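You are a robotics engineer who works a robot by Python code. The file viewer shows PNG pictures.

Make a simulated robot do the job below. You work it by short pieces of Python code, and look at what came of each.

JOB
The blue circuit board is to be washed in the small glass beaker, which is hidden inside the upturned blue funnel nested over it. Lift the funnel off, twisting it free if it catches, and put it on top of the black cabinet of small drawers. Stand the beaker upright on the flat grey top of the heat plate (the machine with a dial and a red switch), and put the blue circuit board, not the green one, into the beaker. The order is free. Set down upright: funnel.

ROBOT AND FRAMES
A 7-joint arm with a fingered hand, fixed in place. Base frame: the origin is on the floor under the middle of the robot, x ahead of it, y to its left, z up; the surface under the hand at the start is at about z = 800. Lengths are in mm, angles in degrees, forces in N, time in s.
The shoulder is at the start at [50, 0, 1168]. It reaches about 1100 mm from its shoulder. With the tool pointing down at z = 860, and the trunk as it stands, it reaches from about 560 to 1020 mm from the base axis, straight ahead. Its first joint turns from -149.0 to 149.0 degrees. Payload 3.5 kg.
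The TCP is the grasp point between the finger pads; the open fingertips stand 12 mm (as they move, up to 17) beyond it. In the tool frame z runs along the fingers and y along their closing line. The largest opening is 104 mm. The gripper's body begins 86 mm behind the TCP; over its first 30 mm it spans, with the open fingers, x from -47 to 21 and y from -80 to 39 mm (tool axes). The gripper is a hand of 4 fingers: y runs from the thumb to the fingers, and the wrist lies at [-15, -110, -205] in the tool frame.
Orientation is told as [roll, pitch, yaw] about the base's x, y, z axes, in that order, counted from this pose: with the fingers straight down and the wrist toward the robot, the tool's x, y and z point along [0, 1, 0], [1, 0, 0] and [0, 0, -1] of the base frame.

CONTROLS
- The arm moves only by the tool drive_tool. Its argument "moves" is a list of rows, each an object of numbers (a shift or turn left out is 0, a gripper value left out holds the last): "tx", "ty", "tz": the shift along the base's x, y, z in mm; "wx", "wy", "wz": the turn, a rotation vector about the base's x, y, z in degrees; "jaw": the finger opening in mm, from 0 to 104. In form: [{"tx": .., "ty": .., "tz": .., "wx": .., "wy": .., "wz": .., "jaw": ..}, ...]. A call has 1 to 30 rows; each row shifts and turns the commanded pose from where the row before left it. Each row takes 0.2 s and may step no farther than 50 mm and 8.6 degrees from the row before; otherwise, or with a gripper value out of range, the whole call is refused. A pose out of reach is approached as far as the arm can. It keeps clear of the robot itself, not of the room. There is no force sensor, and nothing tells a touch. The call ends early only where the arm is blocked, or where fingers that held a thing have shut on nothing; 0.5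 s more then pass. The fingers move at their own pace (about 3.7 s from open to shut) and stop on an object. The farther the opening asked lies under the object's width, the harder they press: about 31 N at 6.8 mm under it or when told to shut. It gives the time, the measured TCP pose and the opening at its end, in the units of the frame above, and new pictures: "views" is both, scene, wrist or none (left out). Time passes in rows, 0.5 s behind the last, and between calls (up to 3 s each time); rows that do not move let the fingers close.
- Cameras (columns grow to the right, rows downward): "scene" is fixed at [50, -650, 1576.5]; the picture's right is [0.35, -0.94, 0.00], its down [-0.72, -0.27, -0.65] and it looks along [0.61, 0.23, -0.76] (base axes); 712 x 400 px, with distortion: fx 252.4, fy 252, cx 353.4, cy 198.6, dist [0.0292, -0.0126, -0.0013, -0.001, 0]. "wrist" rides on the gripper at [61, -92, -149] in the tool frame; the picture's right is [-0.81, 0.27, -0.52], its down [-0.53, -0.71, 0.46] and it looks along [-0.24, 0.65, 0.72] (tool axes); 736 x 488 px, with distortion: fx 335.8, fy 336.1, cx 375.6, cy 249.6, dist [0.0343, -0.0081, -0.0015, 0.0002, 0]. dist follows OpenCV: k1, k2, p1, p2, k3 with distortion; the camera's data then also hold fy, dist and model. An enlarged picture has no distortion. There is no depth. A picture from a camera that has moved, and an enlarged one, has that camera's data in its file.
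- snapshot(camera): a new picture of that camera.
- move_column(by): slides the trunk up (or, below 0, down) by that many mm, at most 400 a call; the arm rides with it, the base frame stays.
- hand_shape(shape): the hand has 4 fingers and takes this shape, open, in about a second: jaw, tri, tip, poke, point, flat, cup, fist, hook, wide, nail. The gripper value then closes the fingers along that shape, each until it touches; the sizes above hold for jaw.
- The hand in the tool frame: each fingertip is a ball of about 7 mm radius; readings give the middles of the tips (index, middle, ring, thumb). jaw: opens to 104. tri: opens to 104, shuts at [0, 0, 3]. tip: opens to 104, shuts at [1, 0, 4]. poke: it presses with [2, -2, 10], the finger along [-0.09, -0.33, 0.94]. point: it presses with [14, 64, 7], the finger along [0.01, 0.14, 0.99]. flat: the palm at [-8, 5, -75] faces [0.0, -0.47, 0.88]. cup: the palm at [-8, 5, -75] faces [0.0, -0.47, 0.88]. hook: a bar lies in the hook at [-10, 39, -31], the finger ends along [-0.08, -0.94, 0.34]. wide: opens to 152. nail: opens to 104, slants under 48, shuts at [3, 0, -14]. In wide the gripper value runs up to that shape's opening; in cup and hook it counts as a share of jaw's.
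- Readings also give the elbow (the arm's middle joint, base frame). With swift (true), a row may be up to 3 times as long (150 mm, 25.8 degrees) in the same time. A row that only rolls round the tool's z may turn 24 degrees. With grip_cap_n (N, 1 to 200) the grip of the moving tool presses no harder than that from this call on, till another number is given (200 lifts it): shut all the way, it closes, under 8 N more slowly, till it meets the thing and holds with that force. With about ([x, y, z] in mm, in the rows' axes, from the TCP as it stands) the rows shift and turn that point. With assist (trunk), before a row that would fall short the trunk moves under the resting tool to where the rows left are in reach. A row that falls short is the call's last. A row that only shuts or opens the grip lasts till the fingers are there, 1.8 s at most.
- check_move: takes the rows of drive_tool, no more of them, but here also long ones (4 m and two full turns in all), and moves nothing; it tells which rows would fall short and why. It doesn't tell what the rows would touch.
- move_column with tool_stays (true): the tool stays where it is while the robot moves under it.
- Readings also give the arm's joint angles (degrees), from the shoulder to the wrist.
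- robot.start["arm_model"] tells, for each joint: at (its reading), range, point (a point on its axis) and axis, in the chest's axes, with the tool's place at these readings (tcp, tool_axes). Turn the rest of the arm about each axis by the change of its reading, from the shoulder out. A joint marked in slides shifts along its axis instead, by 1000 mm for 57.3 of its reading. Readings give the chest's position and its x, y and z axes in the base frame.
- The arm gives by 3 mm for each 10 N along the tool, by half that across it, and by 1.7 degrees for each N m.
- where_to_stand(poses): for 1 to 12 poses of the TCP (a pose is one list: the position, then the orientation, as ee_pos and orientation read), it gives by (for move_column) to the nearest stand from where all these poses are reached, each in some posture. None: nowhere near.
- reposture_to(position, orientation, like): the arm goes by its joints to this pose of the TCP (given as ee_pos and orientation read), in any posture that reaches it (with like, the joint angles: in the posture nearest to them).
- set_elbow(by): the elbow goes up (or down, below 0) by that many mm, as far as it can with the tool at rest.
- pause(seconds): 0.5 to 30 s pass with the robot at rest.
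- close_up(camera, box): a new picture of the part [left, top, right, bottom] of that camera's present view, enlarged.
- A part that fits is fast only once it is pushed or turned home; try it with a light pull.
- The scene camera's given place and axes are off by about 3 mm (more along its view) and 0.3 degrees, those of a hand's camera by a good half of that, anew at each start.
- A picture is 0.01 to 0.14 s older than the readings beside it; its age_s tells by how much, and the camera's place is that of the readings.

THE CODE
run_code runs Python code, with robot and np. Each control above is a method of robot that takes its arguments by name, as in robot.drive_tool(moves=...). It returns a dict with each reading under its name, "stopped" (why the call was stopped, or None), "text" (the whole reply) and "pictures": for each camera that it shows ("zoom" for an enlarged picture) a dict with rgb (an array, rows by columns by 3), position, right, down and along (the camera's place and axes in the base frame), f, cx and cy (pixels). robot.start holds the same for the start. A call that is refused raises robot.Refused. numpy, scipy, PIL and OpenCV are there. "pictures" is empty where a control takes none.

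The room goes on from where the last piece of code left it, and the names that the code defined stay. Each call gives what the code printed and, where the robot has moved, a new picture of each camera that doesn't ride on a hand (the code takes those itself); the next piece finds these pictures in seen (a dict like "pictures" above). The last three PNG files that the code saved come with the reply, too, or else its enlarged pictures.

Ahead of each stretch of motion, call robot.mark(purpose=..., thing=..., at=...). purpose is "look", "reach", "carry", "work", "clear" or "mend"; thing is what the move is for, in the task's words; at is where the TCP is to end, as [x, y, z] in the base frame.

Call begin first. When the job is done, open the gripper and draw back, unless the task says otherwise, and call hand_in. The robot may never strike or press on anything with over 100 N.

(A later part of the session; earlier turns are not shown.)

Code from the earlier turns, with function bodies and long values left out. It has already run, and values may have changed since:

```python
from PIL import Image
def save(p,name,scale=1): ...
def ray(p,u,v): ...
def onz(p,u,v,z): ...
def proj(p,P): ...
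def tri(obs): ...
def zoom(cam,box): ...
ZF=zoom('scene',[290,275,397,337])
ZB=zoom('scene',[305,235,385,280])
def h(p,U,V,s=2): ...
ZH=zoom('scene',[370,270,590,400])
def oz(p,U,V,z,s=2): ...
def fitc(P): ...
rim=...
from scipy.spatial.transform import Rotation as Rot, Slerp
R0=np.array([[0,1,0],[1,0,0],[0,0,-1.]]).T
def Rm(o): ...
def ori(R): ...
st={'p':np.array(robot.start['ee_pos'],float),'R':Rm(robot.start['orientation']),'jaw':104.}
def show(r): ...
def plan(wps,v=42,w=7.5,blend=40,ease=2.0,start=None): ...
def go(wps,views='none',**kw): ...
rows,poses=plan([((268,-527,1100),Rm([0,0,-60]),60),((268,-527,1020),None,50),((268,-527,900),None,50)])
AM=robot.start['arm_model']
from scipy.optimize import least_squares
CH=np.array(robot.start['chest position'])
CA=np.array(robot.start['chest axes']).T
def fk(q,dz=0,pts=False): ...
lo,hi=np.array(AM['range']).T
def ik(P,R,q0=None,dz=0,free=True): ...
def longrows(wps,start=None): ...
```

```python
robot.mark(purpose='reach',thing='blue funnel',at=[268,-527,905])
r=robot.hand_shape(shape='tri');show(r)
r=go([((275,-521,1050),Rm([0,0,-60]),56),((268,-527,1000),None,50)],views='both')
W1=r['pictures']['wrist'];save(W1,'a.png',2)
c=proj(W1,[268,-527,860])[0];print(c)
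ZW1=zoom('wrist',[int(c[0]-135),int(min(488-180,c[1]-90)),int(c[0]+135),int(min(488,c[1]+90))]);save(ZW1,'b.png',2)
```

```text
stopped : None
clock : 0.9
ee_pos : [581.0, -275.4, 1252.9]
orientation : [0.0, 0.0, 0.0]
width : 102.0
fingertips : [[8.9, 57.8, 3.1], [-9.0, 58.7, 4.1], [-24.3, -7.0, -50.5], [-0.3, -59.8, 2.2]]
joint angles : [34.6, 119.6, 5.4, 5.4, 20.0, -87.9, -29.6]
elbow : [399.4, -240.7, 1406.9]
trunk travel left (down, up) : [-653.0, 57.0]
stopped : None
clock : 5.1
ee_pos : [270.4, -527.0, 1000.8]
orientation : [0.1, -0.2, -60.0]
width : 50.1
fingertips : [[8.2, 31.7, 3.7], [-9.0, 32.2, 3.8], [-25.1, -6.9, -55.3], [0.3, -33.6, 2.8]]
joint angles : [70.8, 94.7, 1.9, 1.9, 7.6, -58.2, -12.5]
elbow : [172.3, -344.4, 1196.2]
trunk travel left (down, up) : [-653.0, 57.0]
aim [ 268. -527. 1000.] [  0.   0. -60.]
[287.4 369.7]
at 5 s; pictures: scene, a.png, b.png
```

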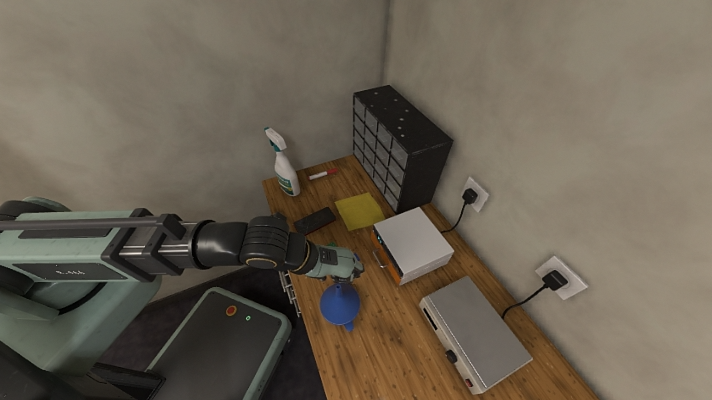

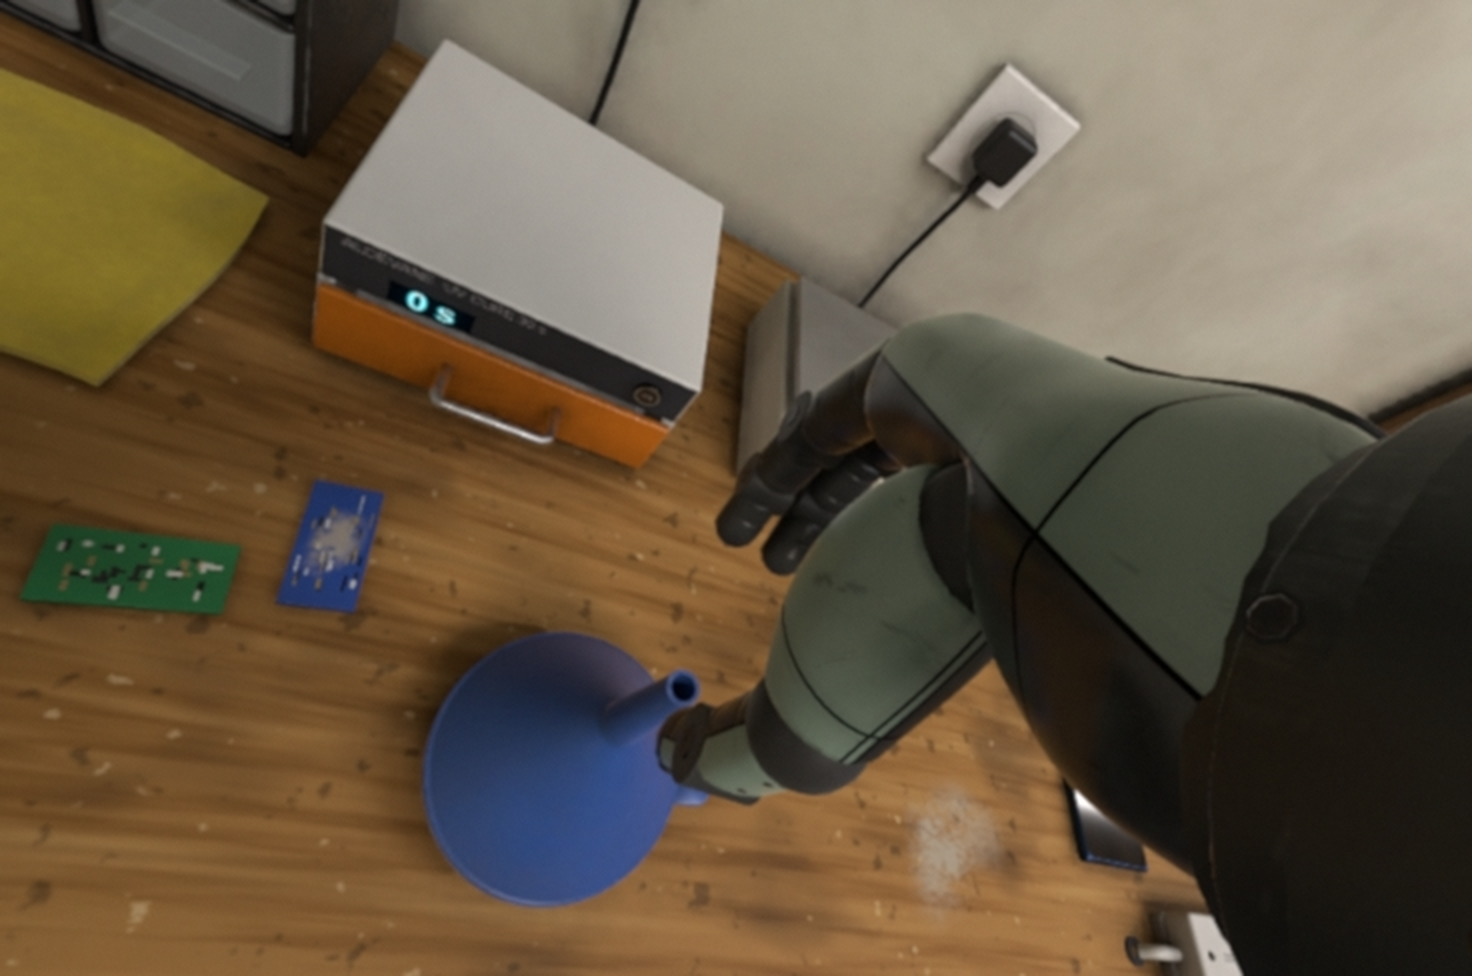

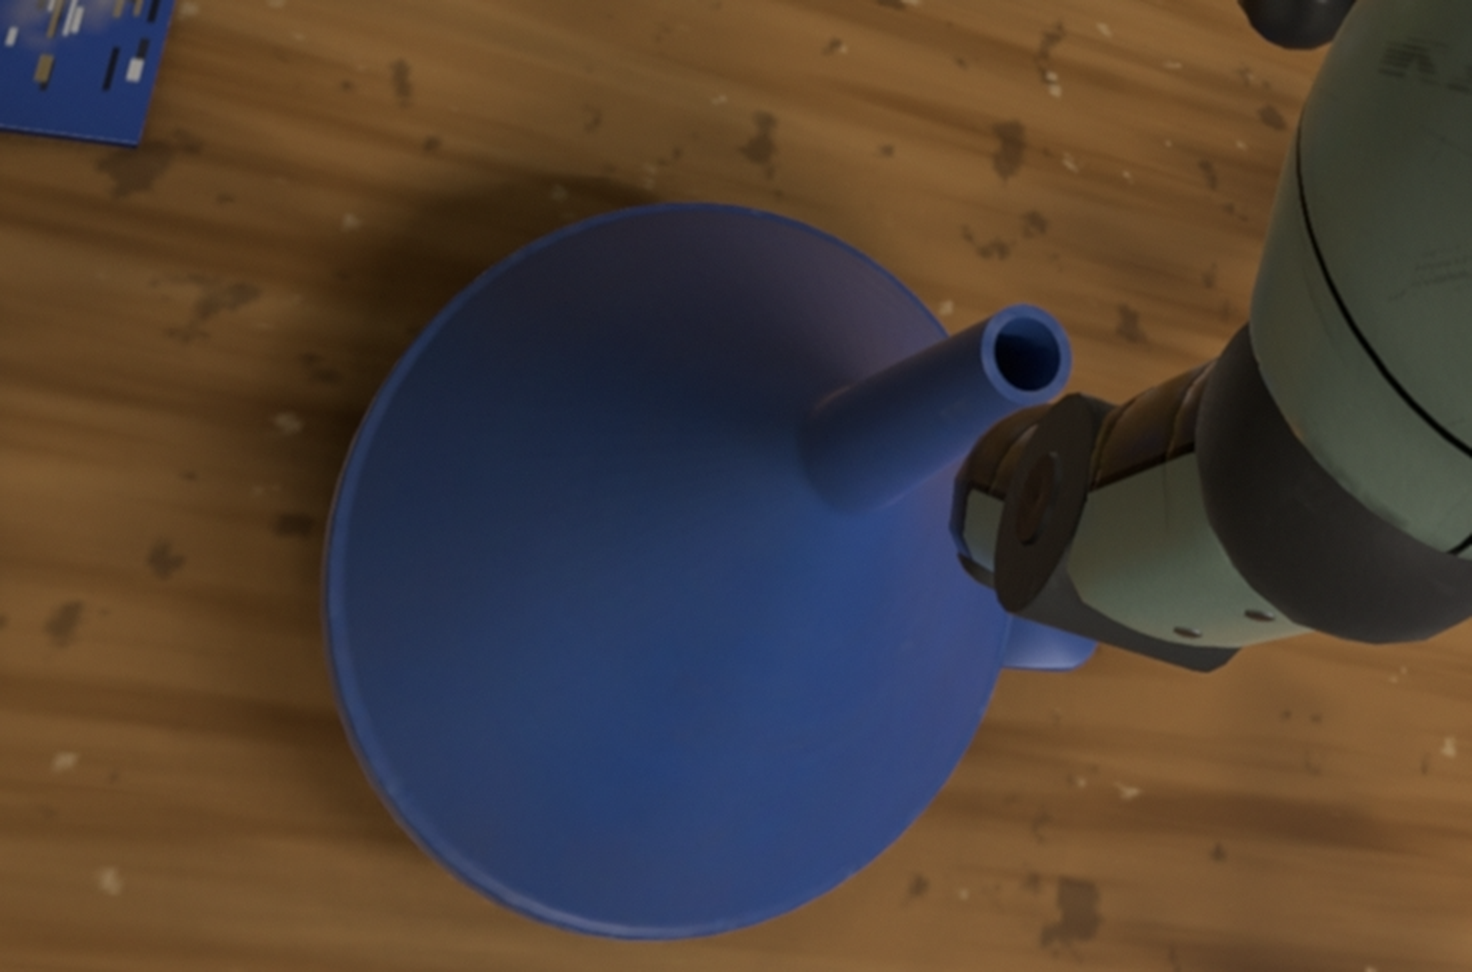

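```python
r=robot.snapshot(camera='wrist');print(r['text']);W1b=r['pictures']['wrist']
print(W1['position'],W1b['position'],ZW1['position'])
print('spout tip',tri([h(ZF,644,152),h(ZW1,1026,354)]))
print('spout base',tri([h(ZF,655,250),h(ZW1,855,447)]))
rimw=[(325,600),(345,465),(420,327),(540,240),(690,203),(820,230),(920,305),(1000,675),(930,810),(820,897),(660,938),(520,910),(410,820),(345,710)]
for z in (795,815,825,835,845,855,865): print(z,fitc([oz(ZF,*q,z) for q in rim]),fitc([oz(ZW1,*q,z) for q in rimw]))
for a,b in zip([(608,481),(896,318),(978,438),(687,605)],[(278,601),(316,479),(383,492),(354,611)]): print(tri([h(ZB,*a),h(W1b,*b)]))
print('plate corner',tri([h(ZH,640,42),h(W1b,803,279)]))
ZW1b=zoom('wrist',[0,200,210,340]);save(ZW1b,'a.png',2)
ZW1c=zoom('wrist',[290,110,500,250]);save(ZW1c,'b.png',2)
save(W1b,'c.png',2)
```

```text
taken
[ 276.5 -416.5 1150.1] [ 276.5 -416.5 1150.1] [ 276.5 -416.5 1150.1]
spout tip (array([ 262.9, -530.7,  950. ]), [0.8, 0.8])
spout base (array([ 263.3, -530.6,  895.9]), [1.1, 1.1])
795 (array([ 272.5, -524.2]), np.float64(60.1138920581382), np.float64(1.4526310488703373)) (array([ 262.5, -543.1]), np.float64(64.3477728336754), np.float64(0.8137746318232217))
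815 (array([ 266.8, -527.4]), np.float64(58.57546871691717), np.float64(1.4154555901647967)) (array([ 263.3, -535.9]), np.float64(60.7235670981811), np.float64(0.7679410845457468))
825 (array([ 264., -529.]), np.float64(57.8062570463064), np.float64(1.396867860812506)) (array([ 263.7, -532.4]), np.float64(58.91146423043475), np.float64(0.7450243109067074))
835 (array([ 261.1, -530.6]), np.float64(57.03704537569782), np.float64(1.3782801314619064)) (array([ 264.1, -528.8]), np.float64(57.09936136269004), np.float64(0.7221075372653374))
845 (array([ 258.3, -532.3]), np.float64(56.26783370508739), np.float64(1.3596924021088839)) (array([ 264.5, -525.2]), np.float64(55.28725849494501), np.float64(0.6991907636246211))
855 (array([ 255.4, -533.9]), np.float64(55.4986220344808), np.float64(1.341104672759684)) (array([ 264.9, -521.7]), np.float64(53.47515562720017), np.float64(0.6762739899824908))
865 (array([ 252.6, -535.5]), np.float64(54.72941036386811), np.float64(1.3225169434050699)) (array([ 265.3, -518.1]), np.float64(51.663052759452725), np.float64(0.6533572163439203))
(array([ 392.8, -472.2,  797.4]), [1.7, 1.7])
(array([ 443.3, -511.3,  798.9]), [1.9, 1.9])
(array([ 425.4, -534.6,  798.5]), [2.1, 2.1])
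(array([ 374.5, -495.5,  797.6]), [1.4, 1.4])
plate corner (array([ 448.2, -853.2,  873.8]), [1.4, 1.4])
at 5 s; pictures: a.png, b.png, c.png
```

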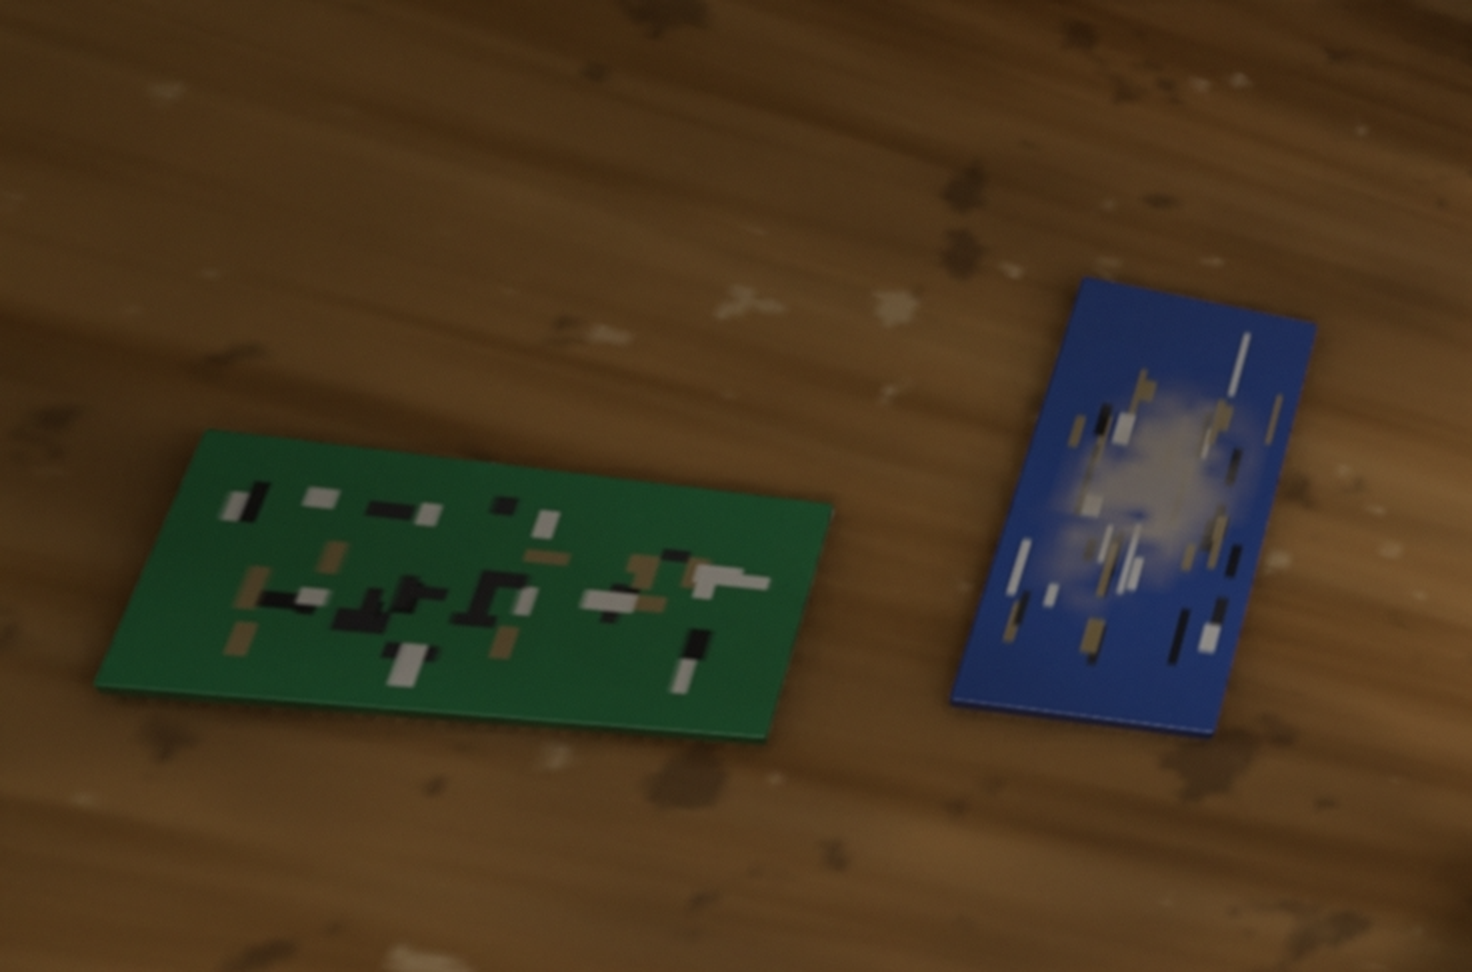

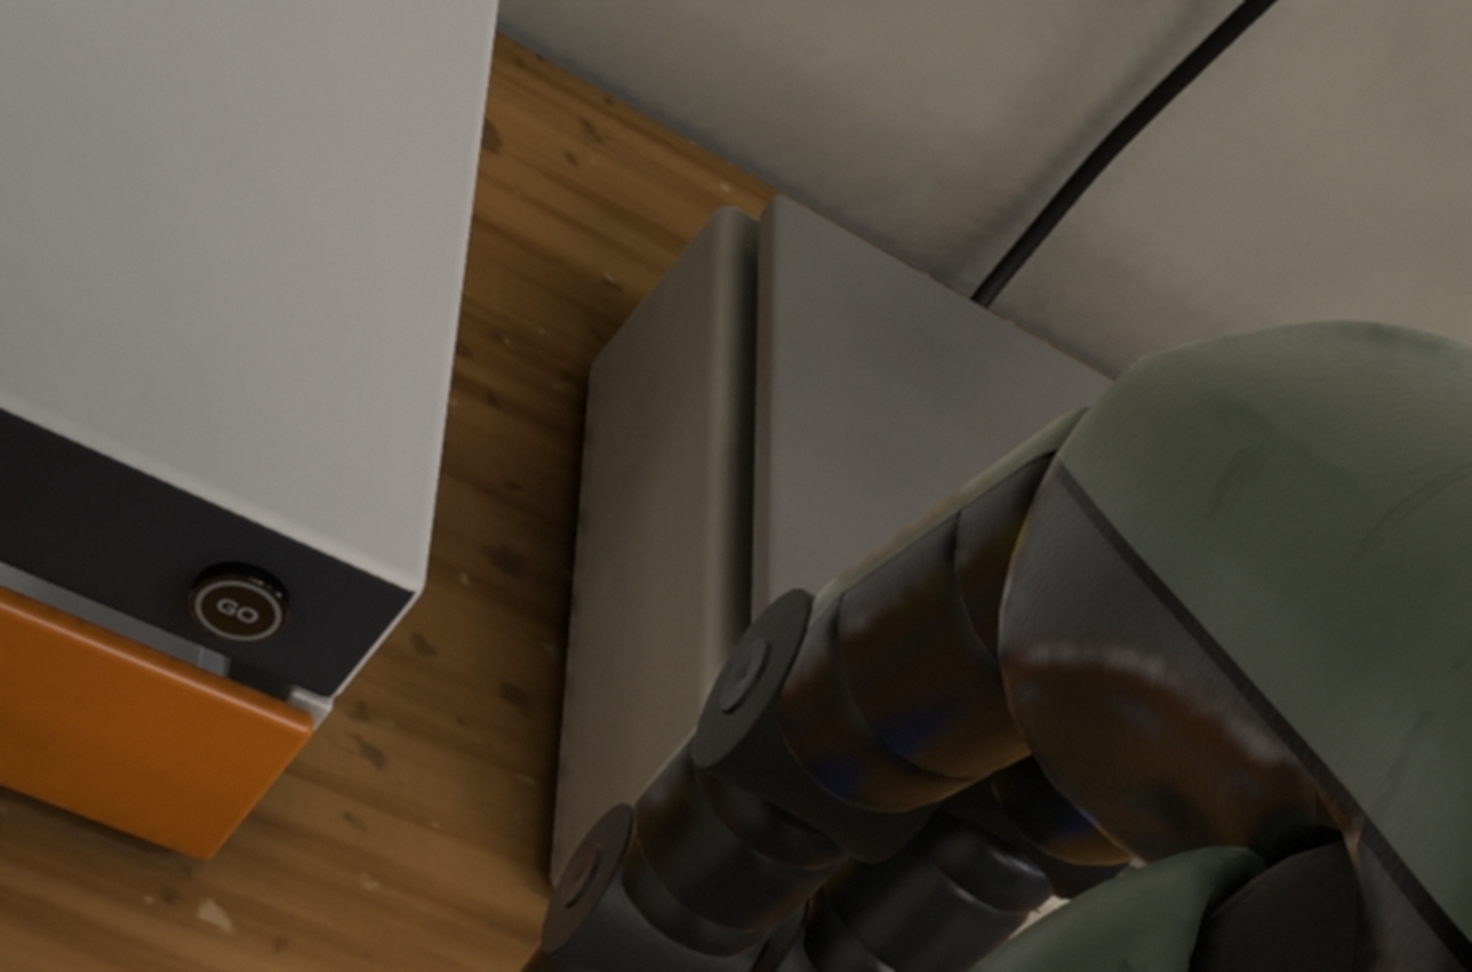

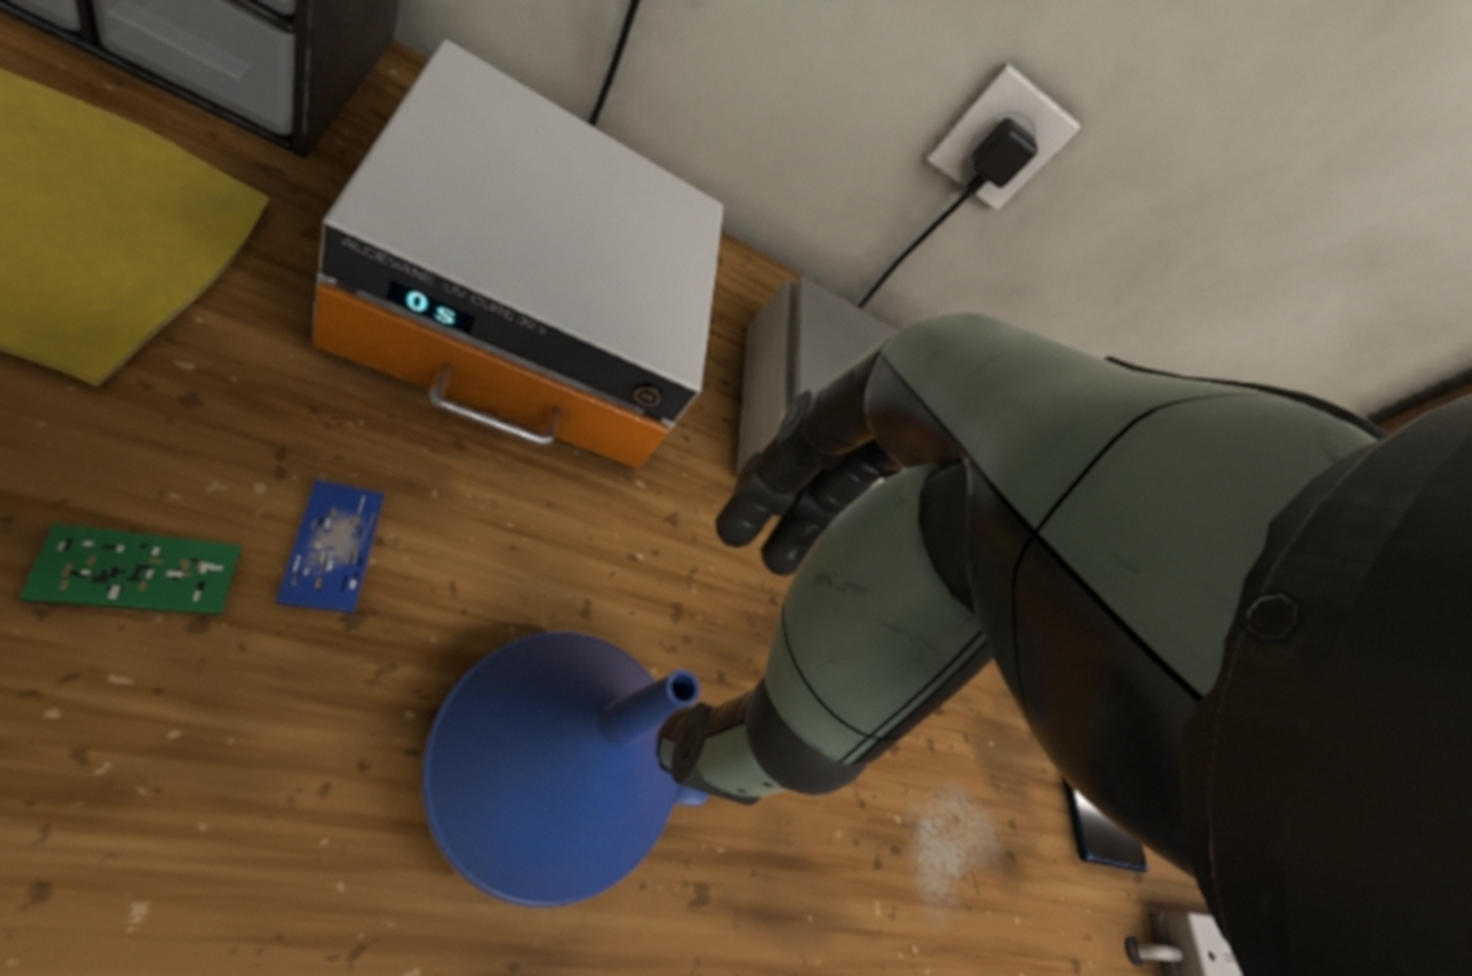

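```python
print('tab corner',tri([h(ZF,768,720),h(ZW1,1086,661)]))
for z in (805,810,815,820,825): print(z,oz(ZF,722,640,z),oz(ZF,750,700,z),'|',oz(ZW1,1003,667,z),oz(ZW1,1065,669,z))
robot.mark(purpose='reach',thing='blue funnel',at=[263,-531,927])
r=go([((263.3,-530.6,965),None,44),((263.3,-530.6,927),None,34)],v=25,blend=15,views='wrist')
W2=r['pictures']['wrist'];save(W2,'a.png',2)
ZW2=zoom('wrist',[230,220,500,400]);save(ZW2,'b.png',2)
ZS2=zoom('scene',[270,250,420,335]);save(ZS2,'c.png',2)
```

```text
tab corner (array([ 203.6, -577.8,  824.7]), [1.1, 1.1])
805 [ 217.9 -560.1  805. ] [ 208.9 -570.2  805. ] | [ 210.  -573.5  805. ] [ 201.7 -583.8  805. ]
810 [ 216.8 -560.7  810. ] [ 207.9 -570.7  810. ] | [ 211.  -571.2  810. ] [ 202.8 -581.4  810. ]
815 [ 215.7 -561.3  815. ] [ 206.9 -571.2  815. ] | [ 212.  -568.9  815. ] [ 203.9 -578.9  815. ]
820 [ 214.6 -561.9  820. ] [ 205.8 -571.7  820. ] | [ 212.9 -566.7  820. ] [ 205.  -576.5  820. ]
825 [ 213.5 -562.4  825. ] [ 204.8 -572.3  825. ] | [ 213.9 -564.4  825. ] [ 206.1 -574.1  825. ]
stopped : None
clock : 6.6
ee_pos : [264.6, -530.1, 929.1]
orientation : [0.1, -0.2, -60.0]
width : 34.8
fingertips : [[9.2, 23.9, 3.9], [-9.2, 22.9, 3.8], [-25.1, -6.9, -55.3], [0.3, -23.9, 3.7]]
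joint angles : [71.6, 85.8, 1.9, 1.9, 9.1, -49.5, -15.1]
elbow : [163.5, -344.8, 1140.5]
trunk travel left (down, up) : [-653.0, 57.0]
aim [ 263.3 -530.6  927. ] [  0.   0. -60.]
at 7 s; pictures: scene, a.png, b.png, c.png
```

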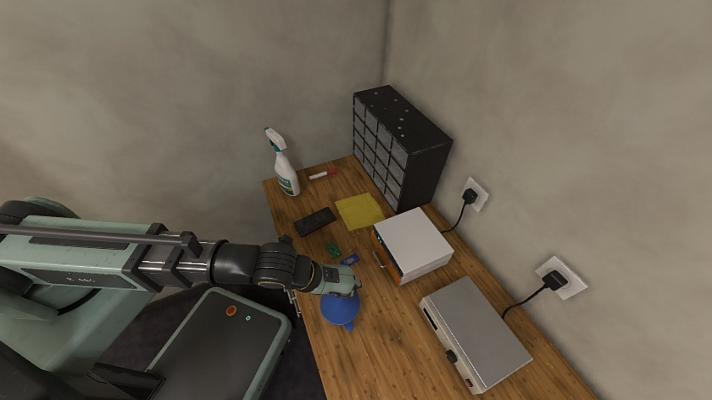

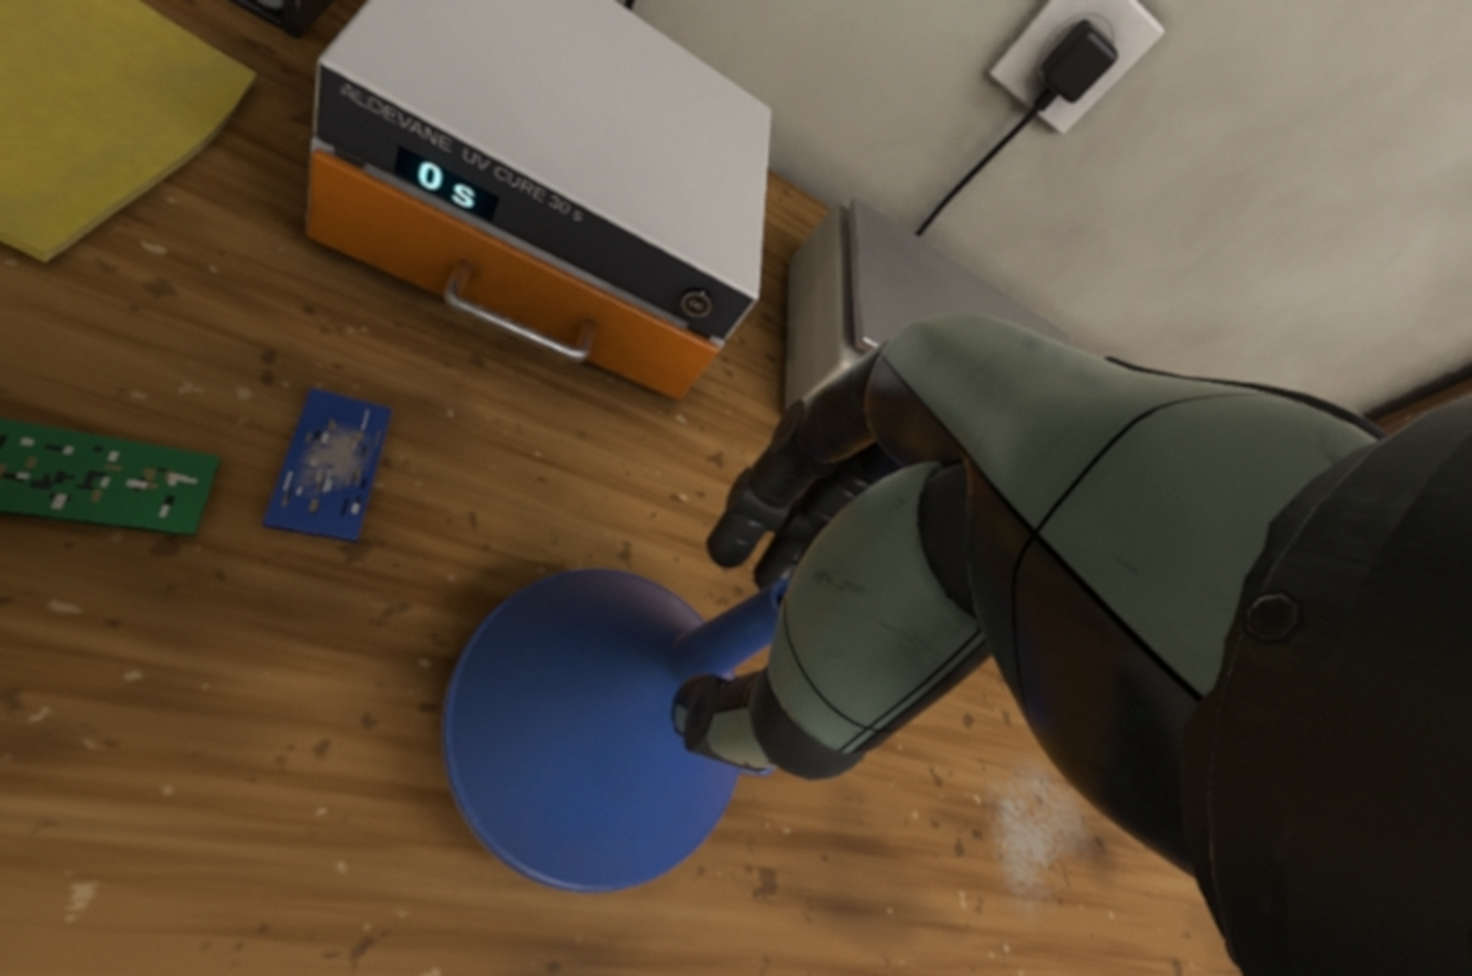

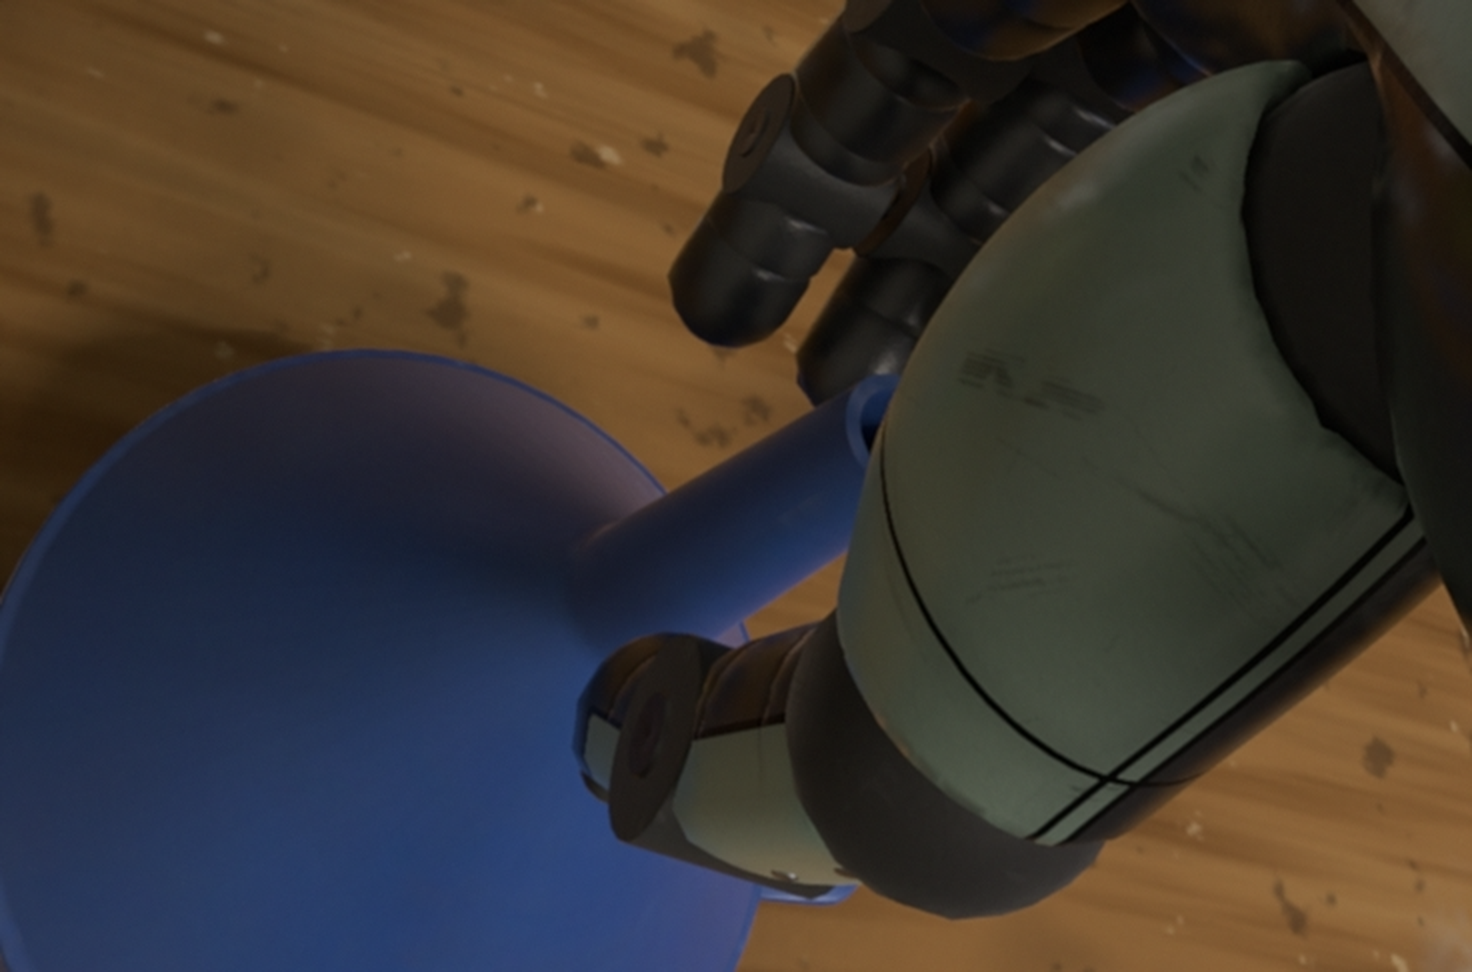

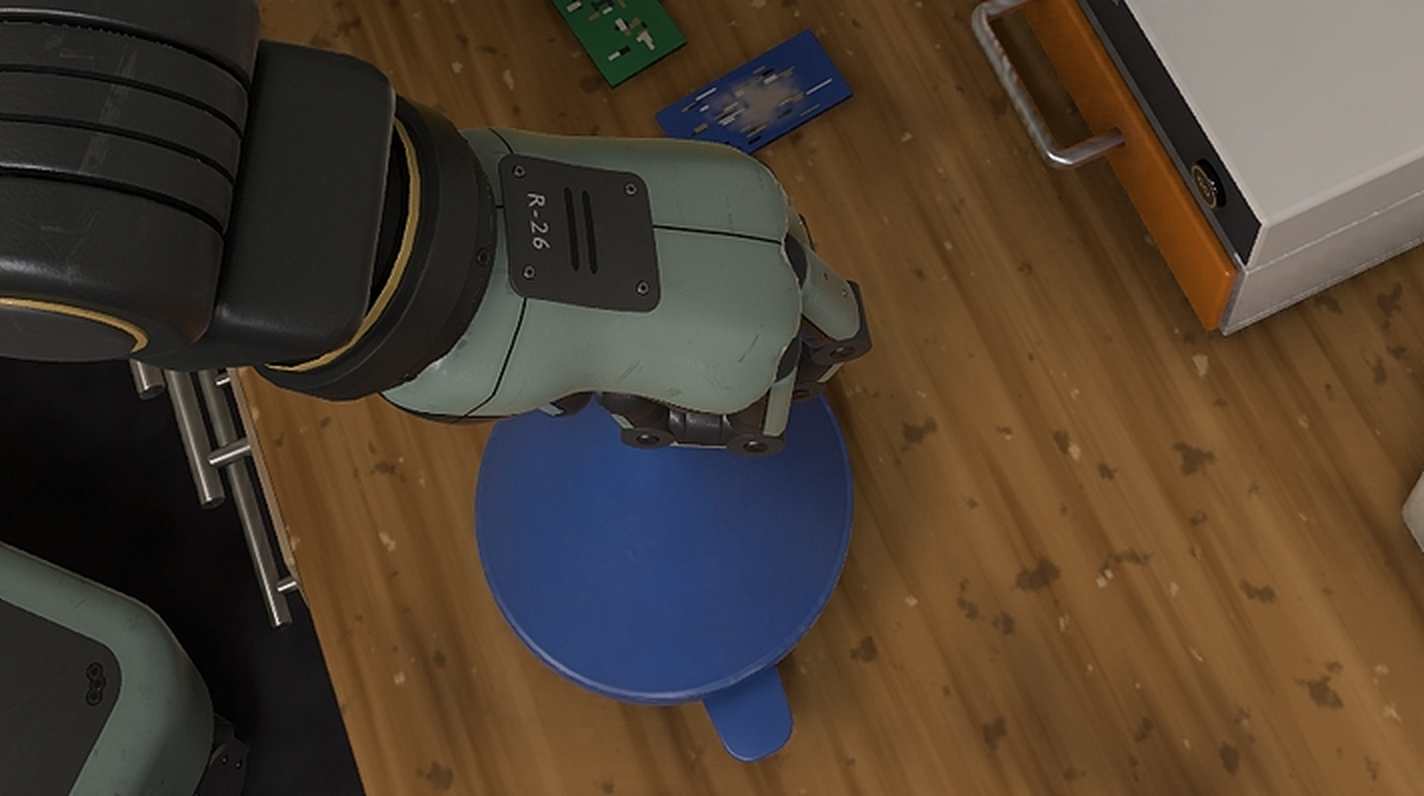

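```python
from PIL import ImageDraw
def overlay(p,curves,name,s=2):
    im=Image.fromarray(p['rgb']);im=im.resize((im.width*s,im.height*s),Image.LANCZOS);d=ImageDraw.Draw(im)
    for c,col in curves:
        q=(proj(p,c)+.5)*s-.5
        if len(q)==1: d.ellipse([q[0,0]-3,q[0,1]-3,q[0,0]+3,q[0,1]+3],fill=col)
        else: d.line([tuple(x) for x in q],fill=col,width=1)
    im.save(name)
def circ(c,r,R=np.eye(3)):
    a=np.linspace(0,2*np.pi,73);return np.array(c)+np.c_[r*np.cos(a),r*np.sin(a),0*a]@R.T
def pose(r): return np.array(r['ee_pos'],float),Rm(r['orientation'])
def tips(r):
    p,R=pose(r);return p+np.array(r['fingertips'])@R.T
r2=r
overlay(ZW2,[(t,'red') for t in tips(r)]+[(circ([263.3,-530.6,950],6),'yellow'),(circ([263.3,-530.6,896],8.7),'yellow'),(circ([263.3,-530.6,829],58),'yellow')],'a.png')
ZW2b=zoom('wrist',[0,160,210,300]);ZW2c=zoom('wrist',[350,80,560,220]);save(ZW2c,'b.png',2);save(ZW2b,'c.png',2)
```

```text
at 7 s; pictures: a.png, b.png, c.png
```

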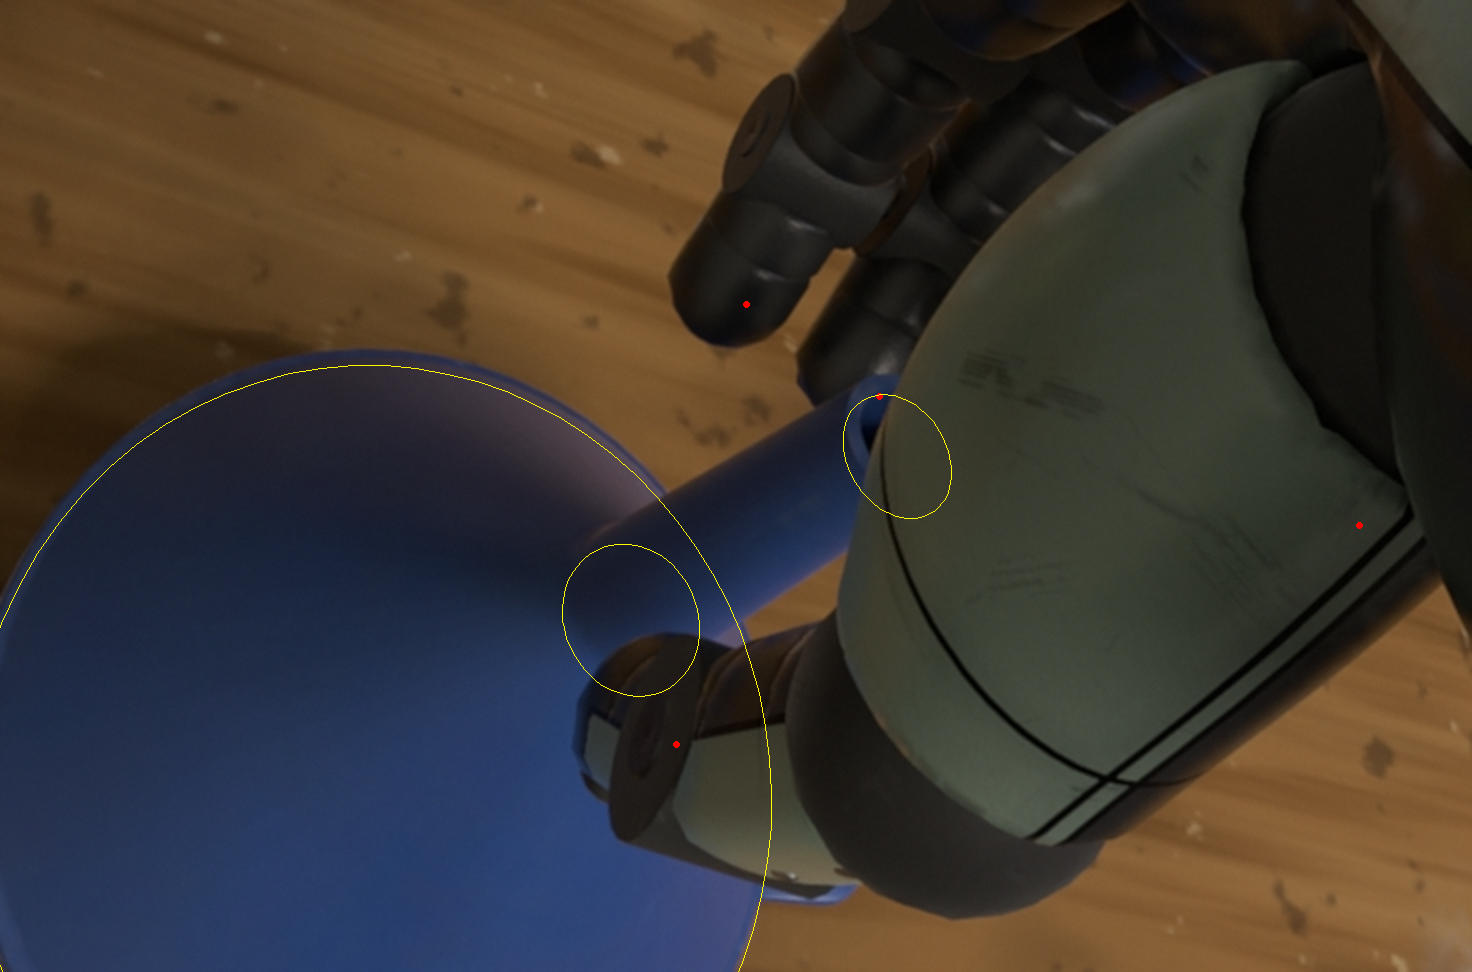

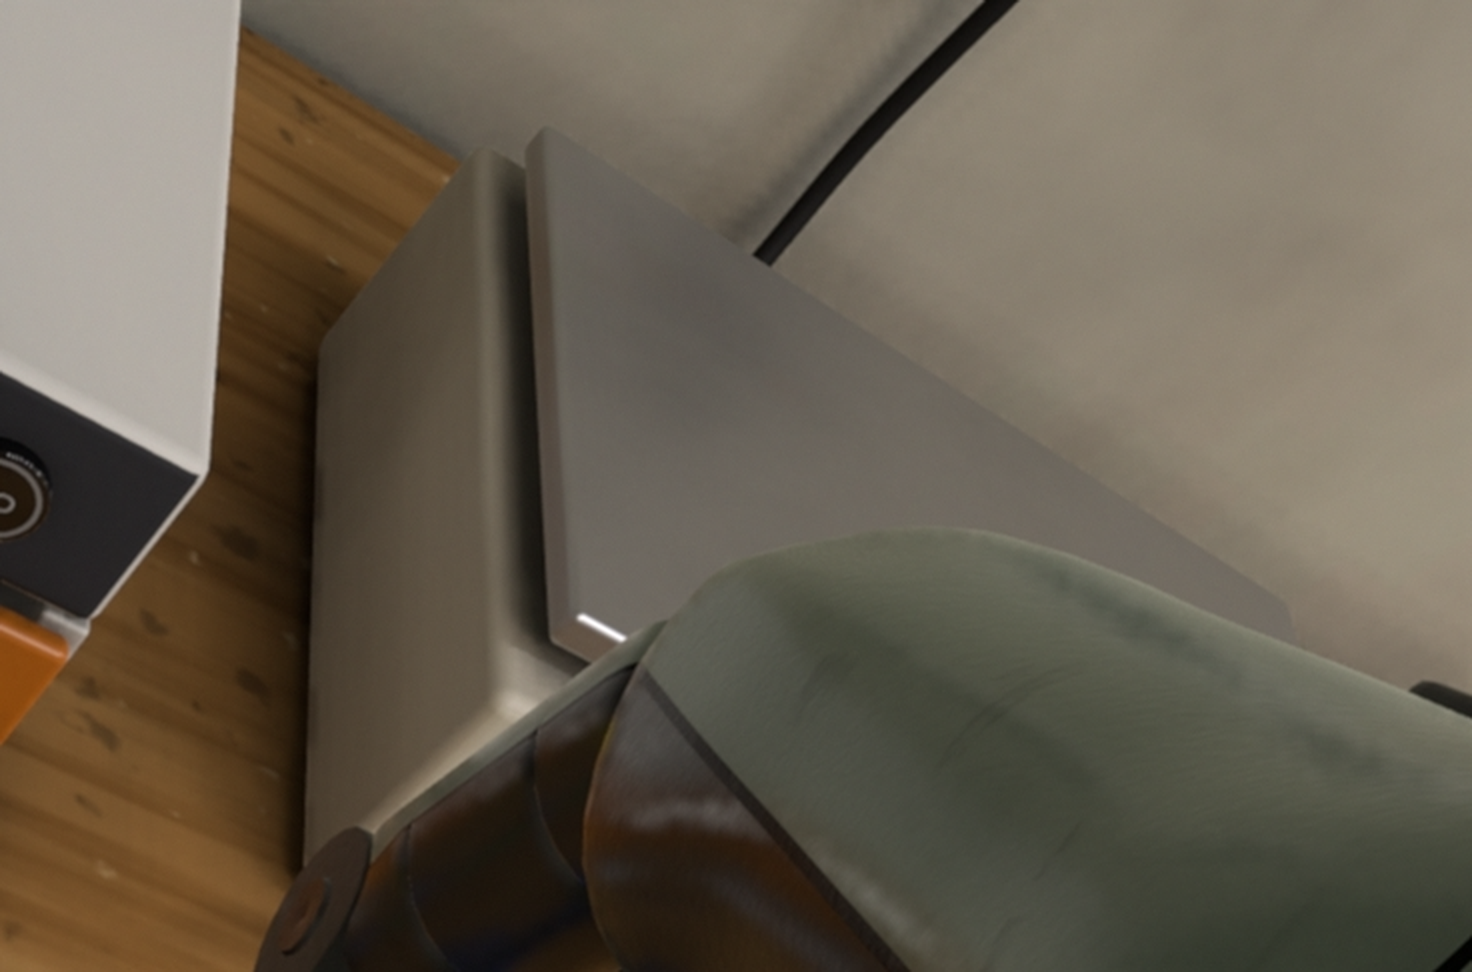

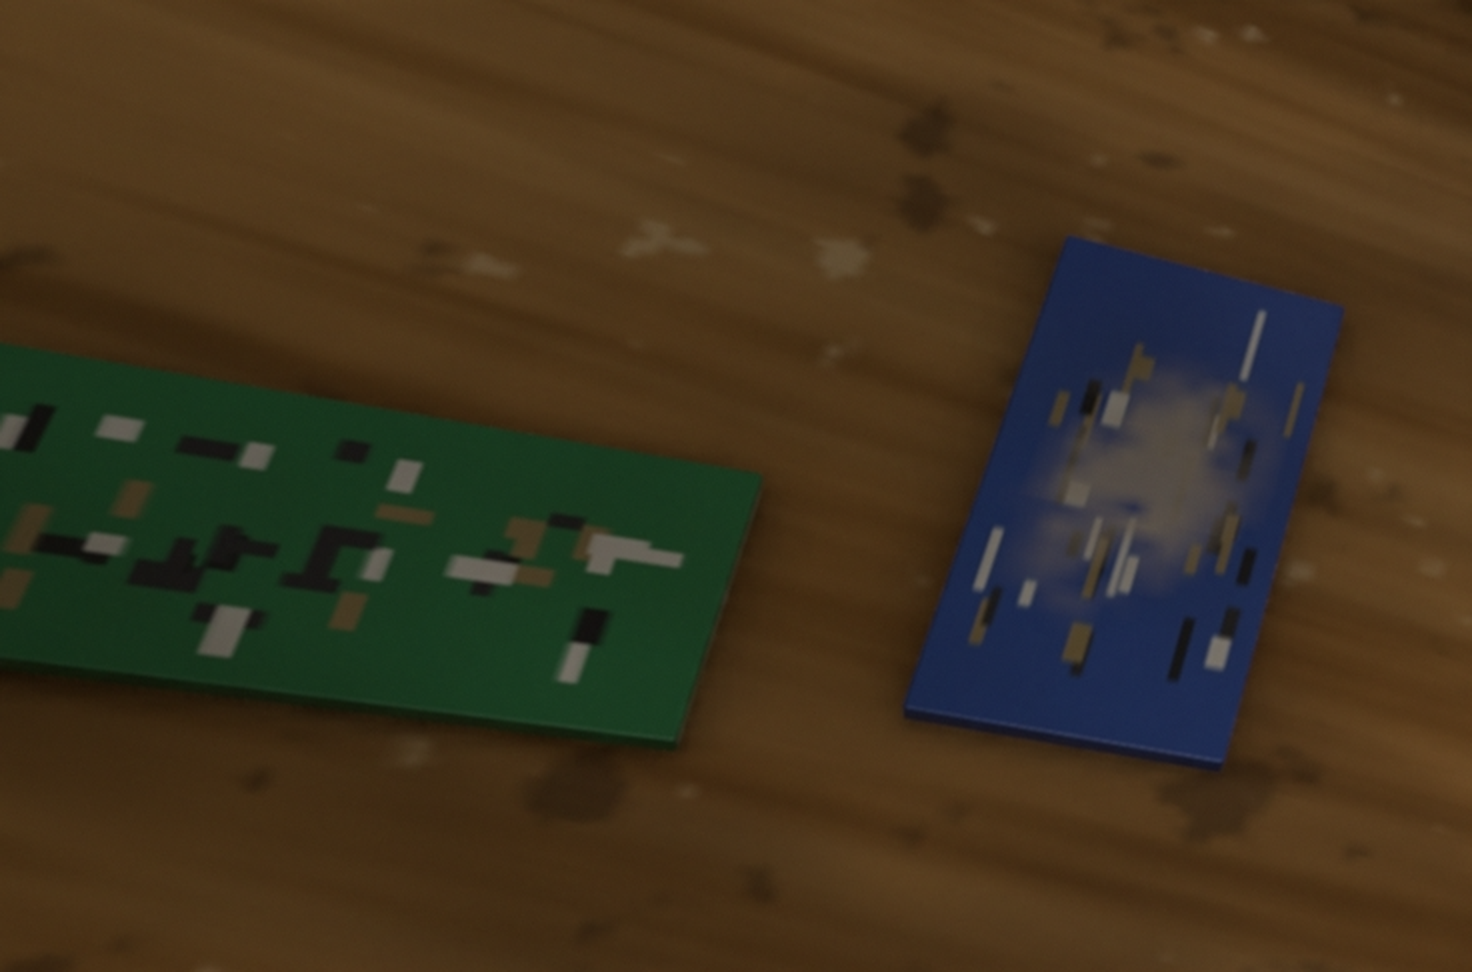

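```python
r=robot.drive_tool(moves=[{'jaw':0}],grip_cap_n=12,views='wrist');st['jaw']=0;show(r)
W3=r['pictures']['wrist'];r3=r
ZW3=zoom('wrist',[170,240,500,460])
overlay(ZW3,[(t,'red') for t in tips(r)]+[(circ([263.3,-530.6,950],6),'yellow'),(circ([263.3,-530.6,896],8.7),'yellow'),(circ([263.3,-530.6,829],58),'yellow')],'a.png')
```

```text
stopped : None
clock : 9.1
ee_pos : [264.7, -530.2, 929.2]
orientation : [0.1, -0.2, -60.0]
width : 9.8
fingertips : [[8.9, 4.2, 3.0], [-8.6, 10.6, 3.2], [-25.0, -6.6, -60.8], [0.2, -14.8, 1.6]]
joint angles : [71.6, 85.8, 1.9, 1.9, 9.1, -49.5, -15.1]
elbow : [163.5, -344.8, 1140.5]
trunk travel left (down, up) : [-653.0, 57.0]
at 9 s; pictures: scene, a.png
```

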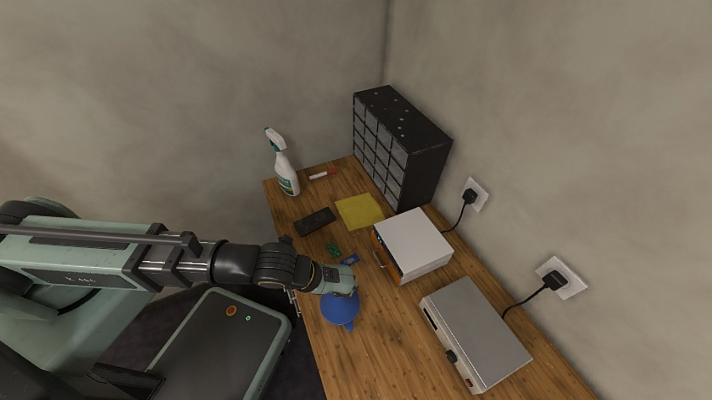

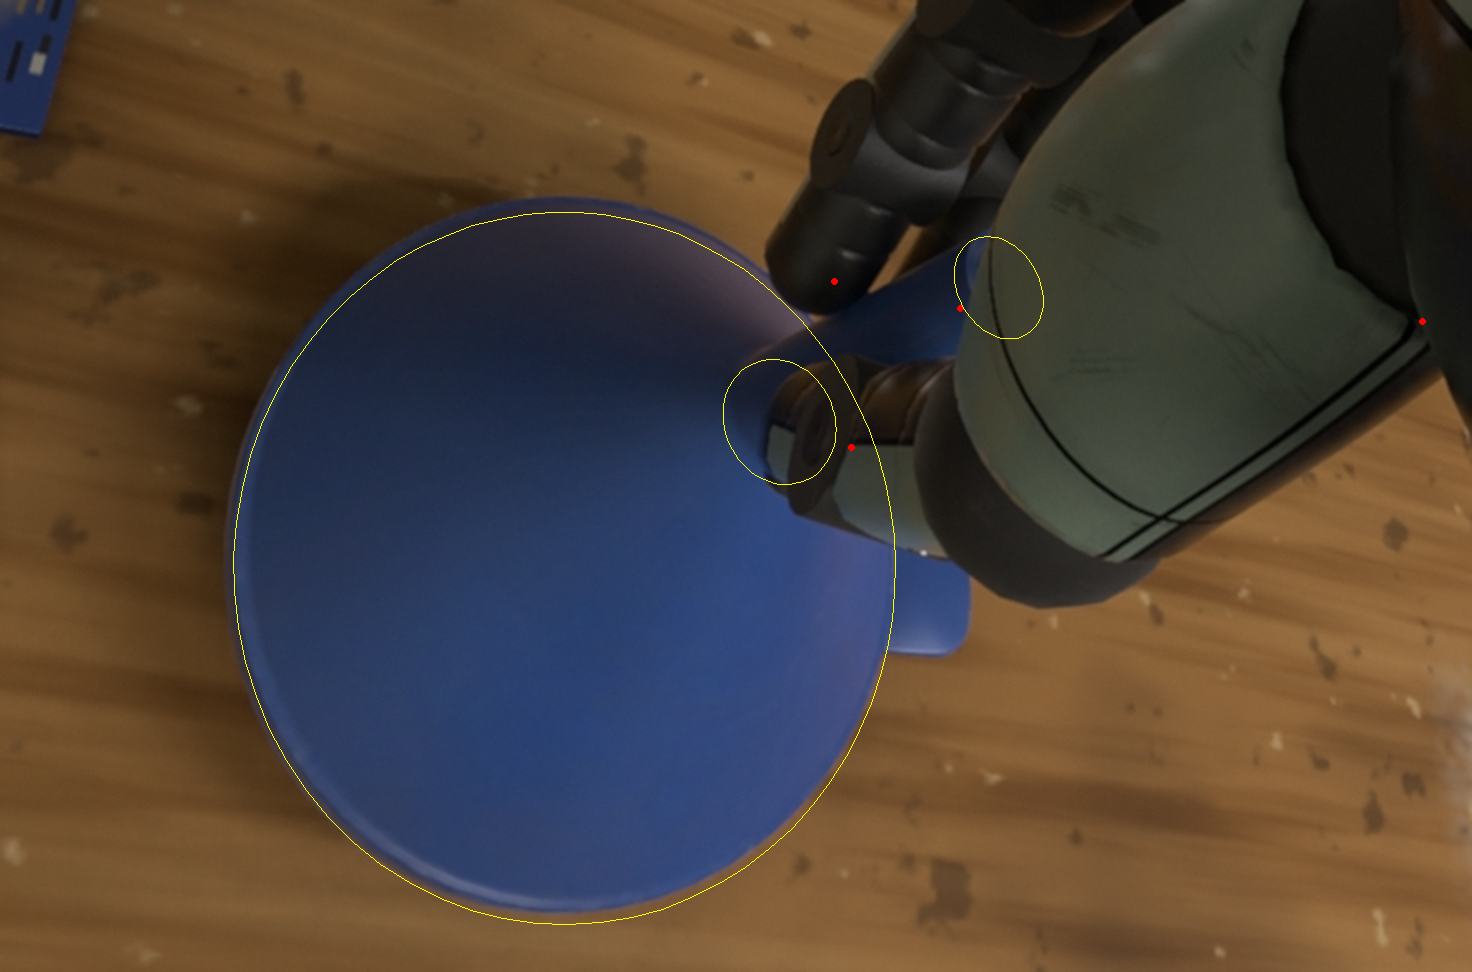

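```python
robot.mark(purpose='carry',thing='blue funnel',at=[768,-590,1200])
r=go([((263.3,-530.6,937),Rm([0,0,-54]),0),((263.3,-530.6,1020),Rm([0,0,-48]),0)],v=16,w=3,blend=8,views='both')
r4=r;W4=r['pictures']['wrist']
ZW4=zoom('wrist',[150,258,495,488]);p,R=pose(r)
overlay(ZW4,[(t,'red') for t in tips(r)]+[(circ([263.3,-530.6,796],24),'yellow')],'a.png')
ZS4=zoom('scene',[270,255,420,340]);save(ZS4,'b.png',2)
```

```text
stopped : None
clock : 11.7
ee_pos : [264.8, -530.8, 1022.9]
orientation : [0.0, 0.0, -48.3]
width : 8.5
fingertips : [[7.6, 4.9, 2.7], [-8.2, 9.3, 4.9], [-25.5, -4.1, -65.5], [0.6, -15.2, 3.1]]
joint angles : [74.2, 97.2, 2.3, 2.3, 17.2, -64.0, -28.8]
elbow : [152.7, -364.6, 1217.3]
trunk travel left (down, up) : [-653.0, 57.0]
aim [ 263.3 -530.6 1020. ] [  0.   0. -48.]
at 12 s; pictures: scene, a.png, b.png
```

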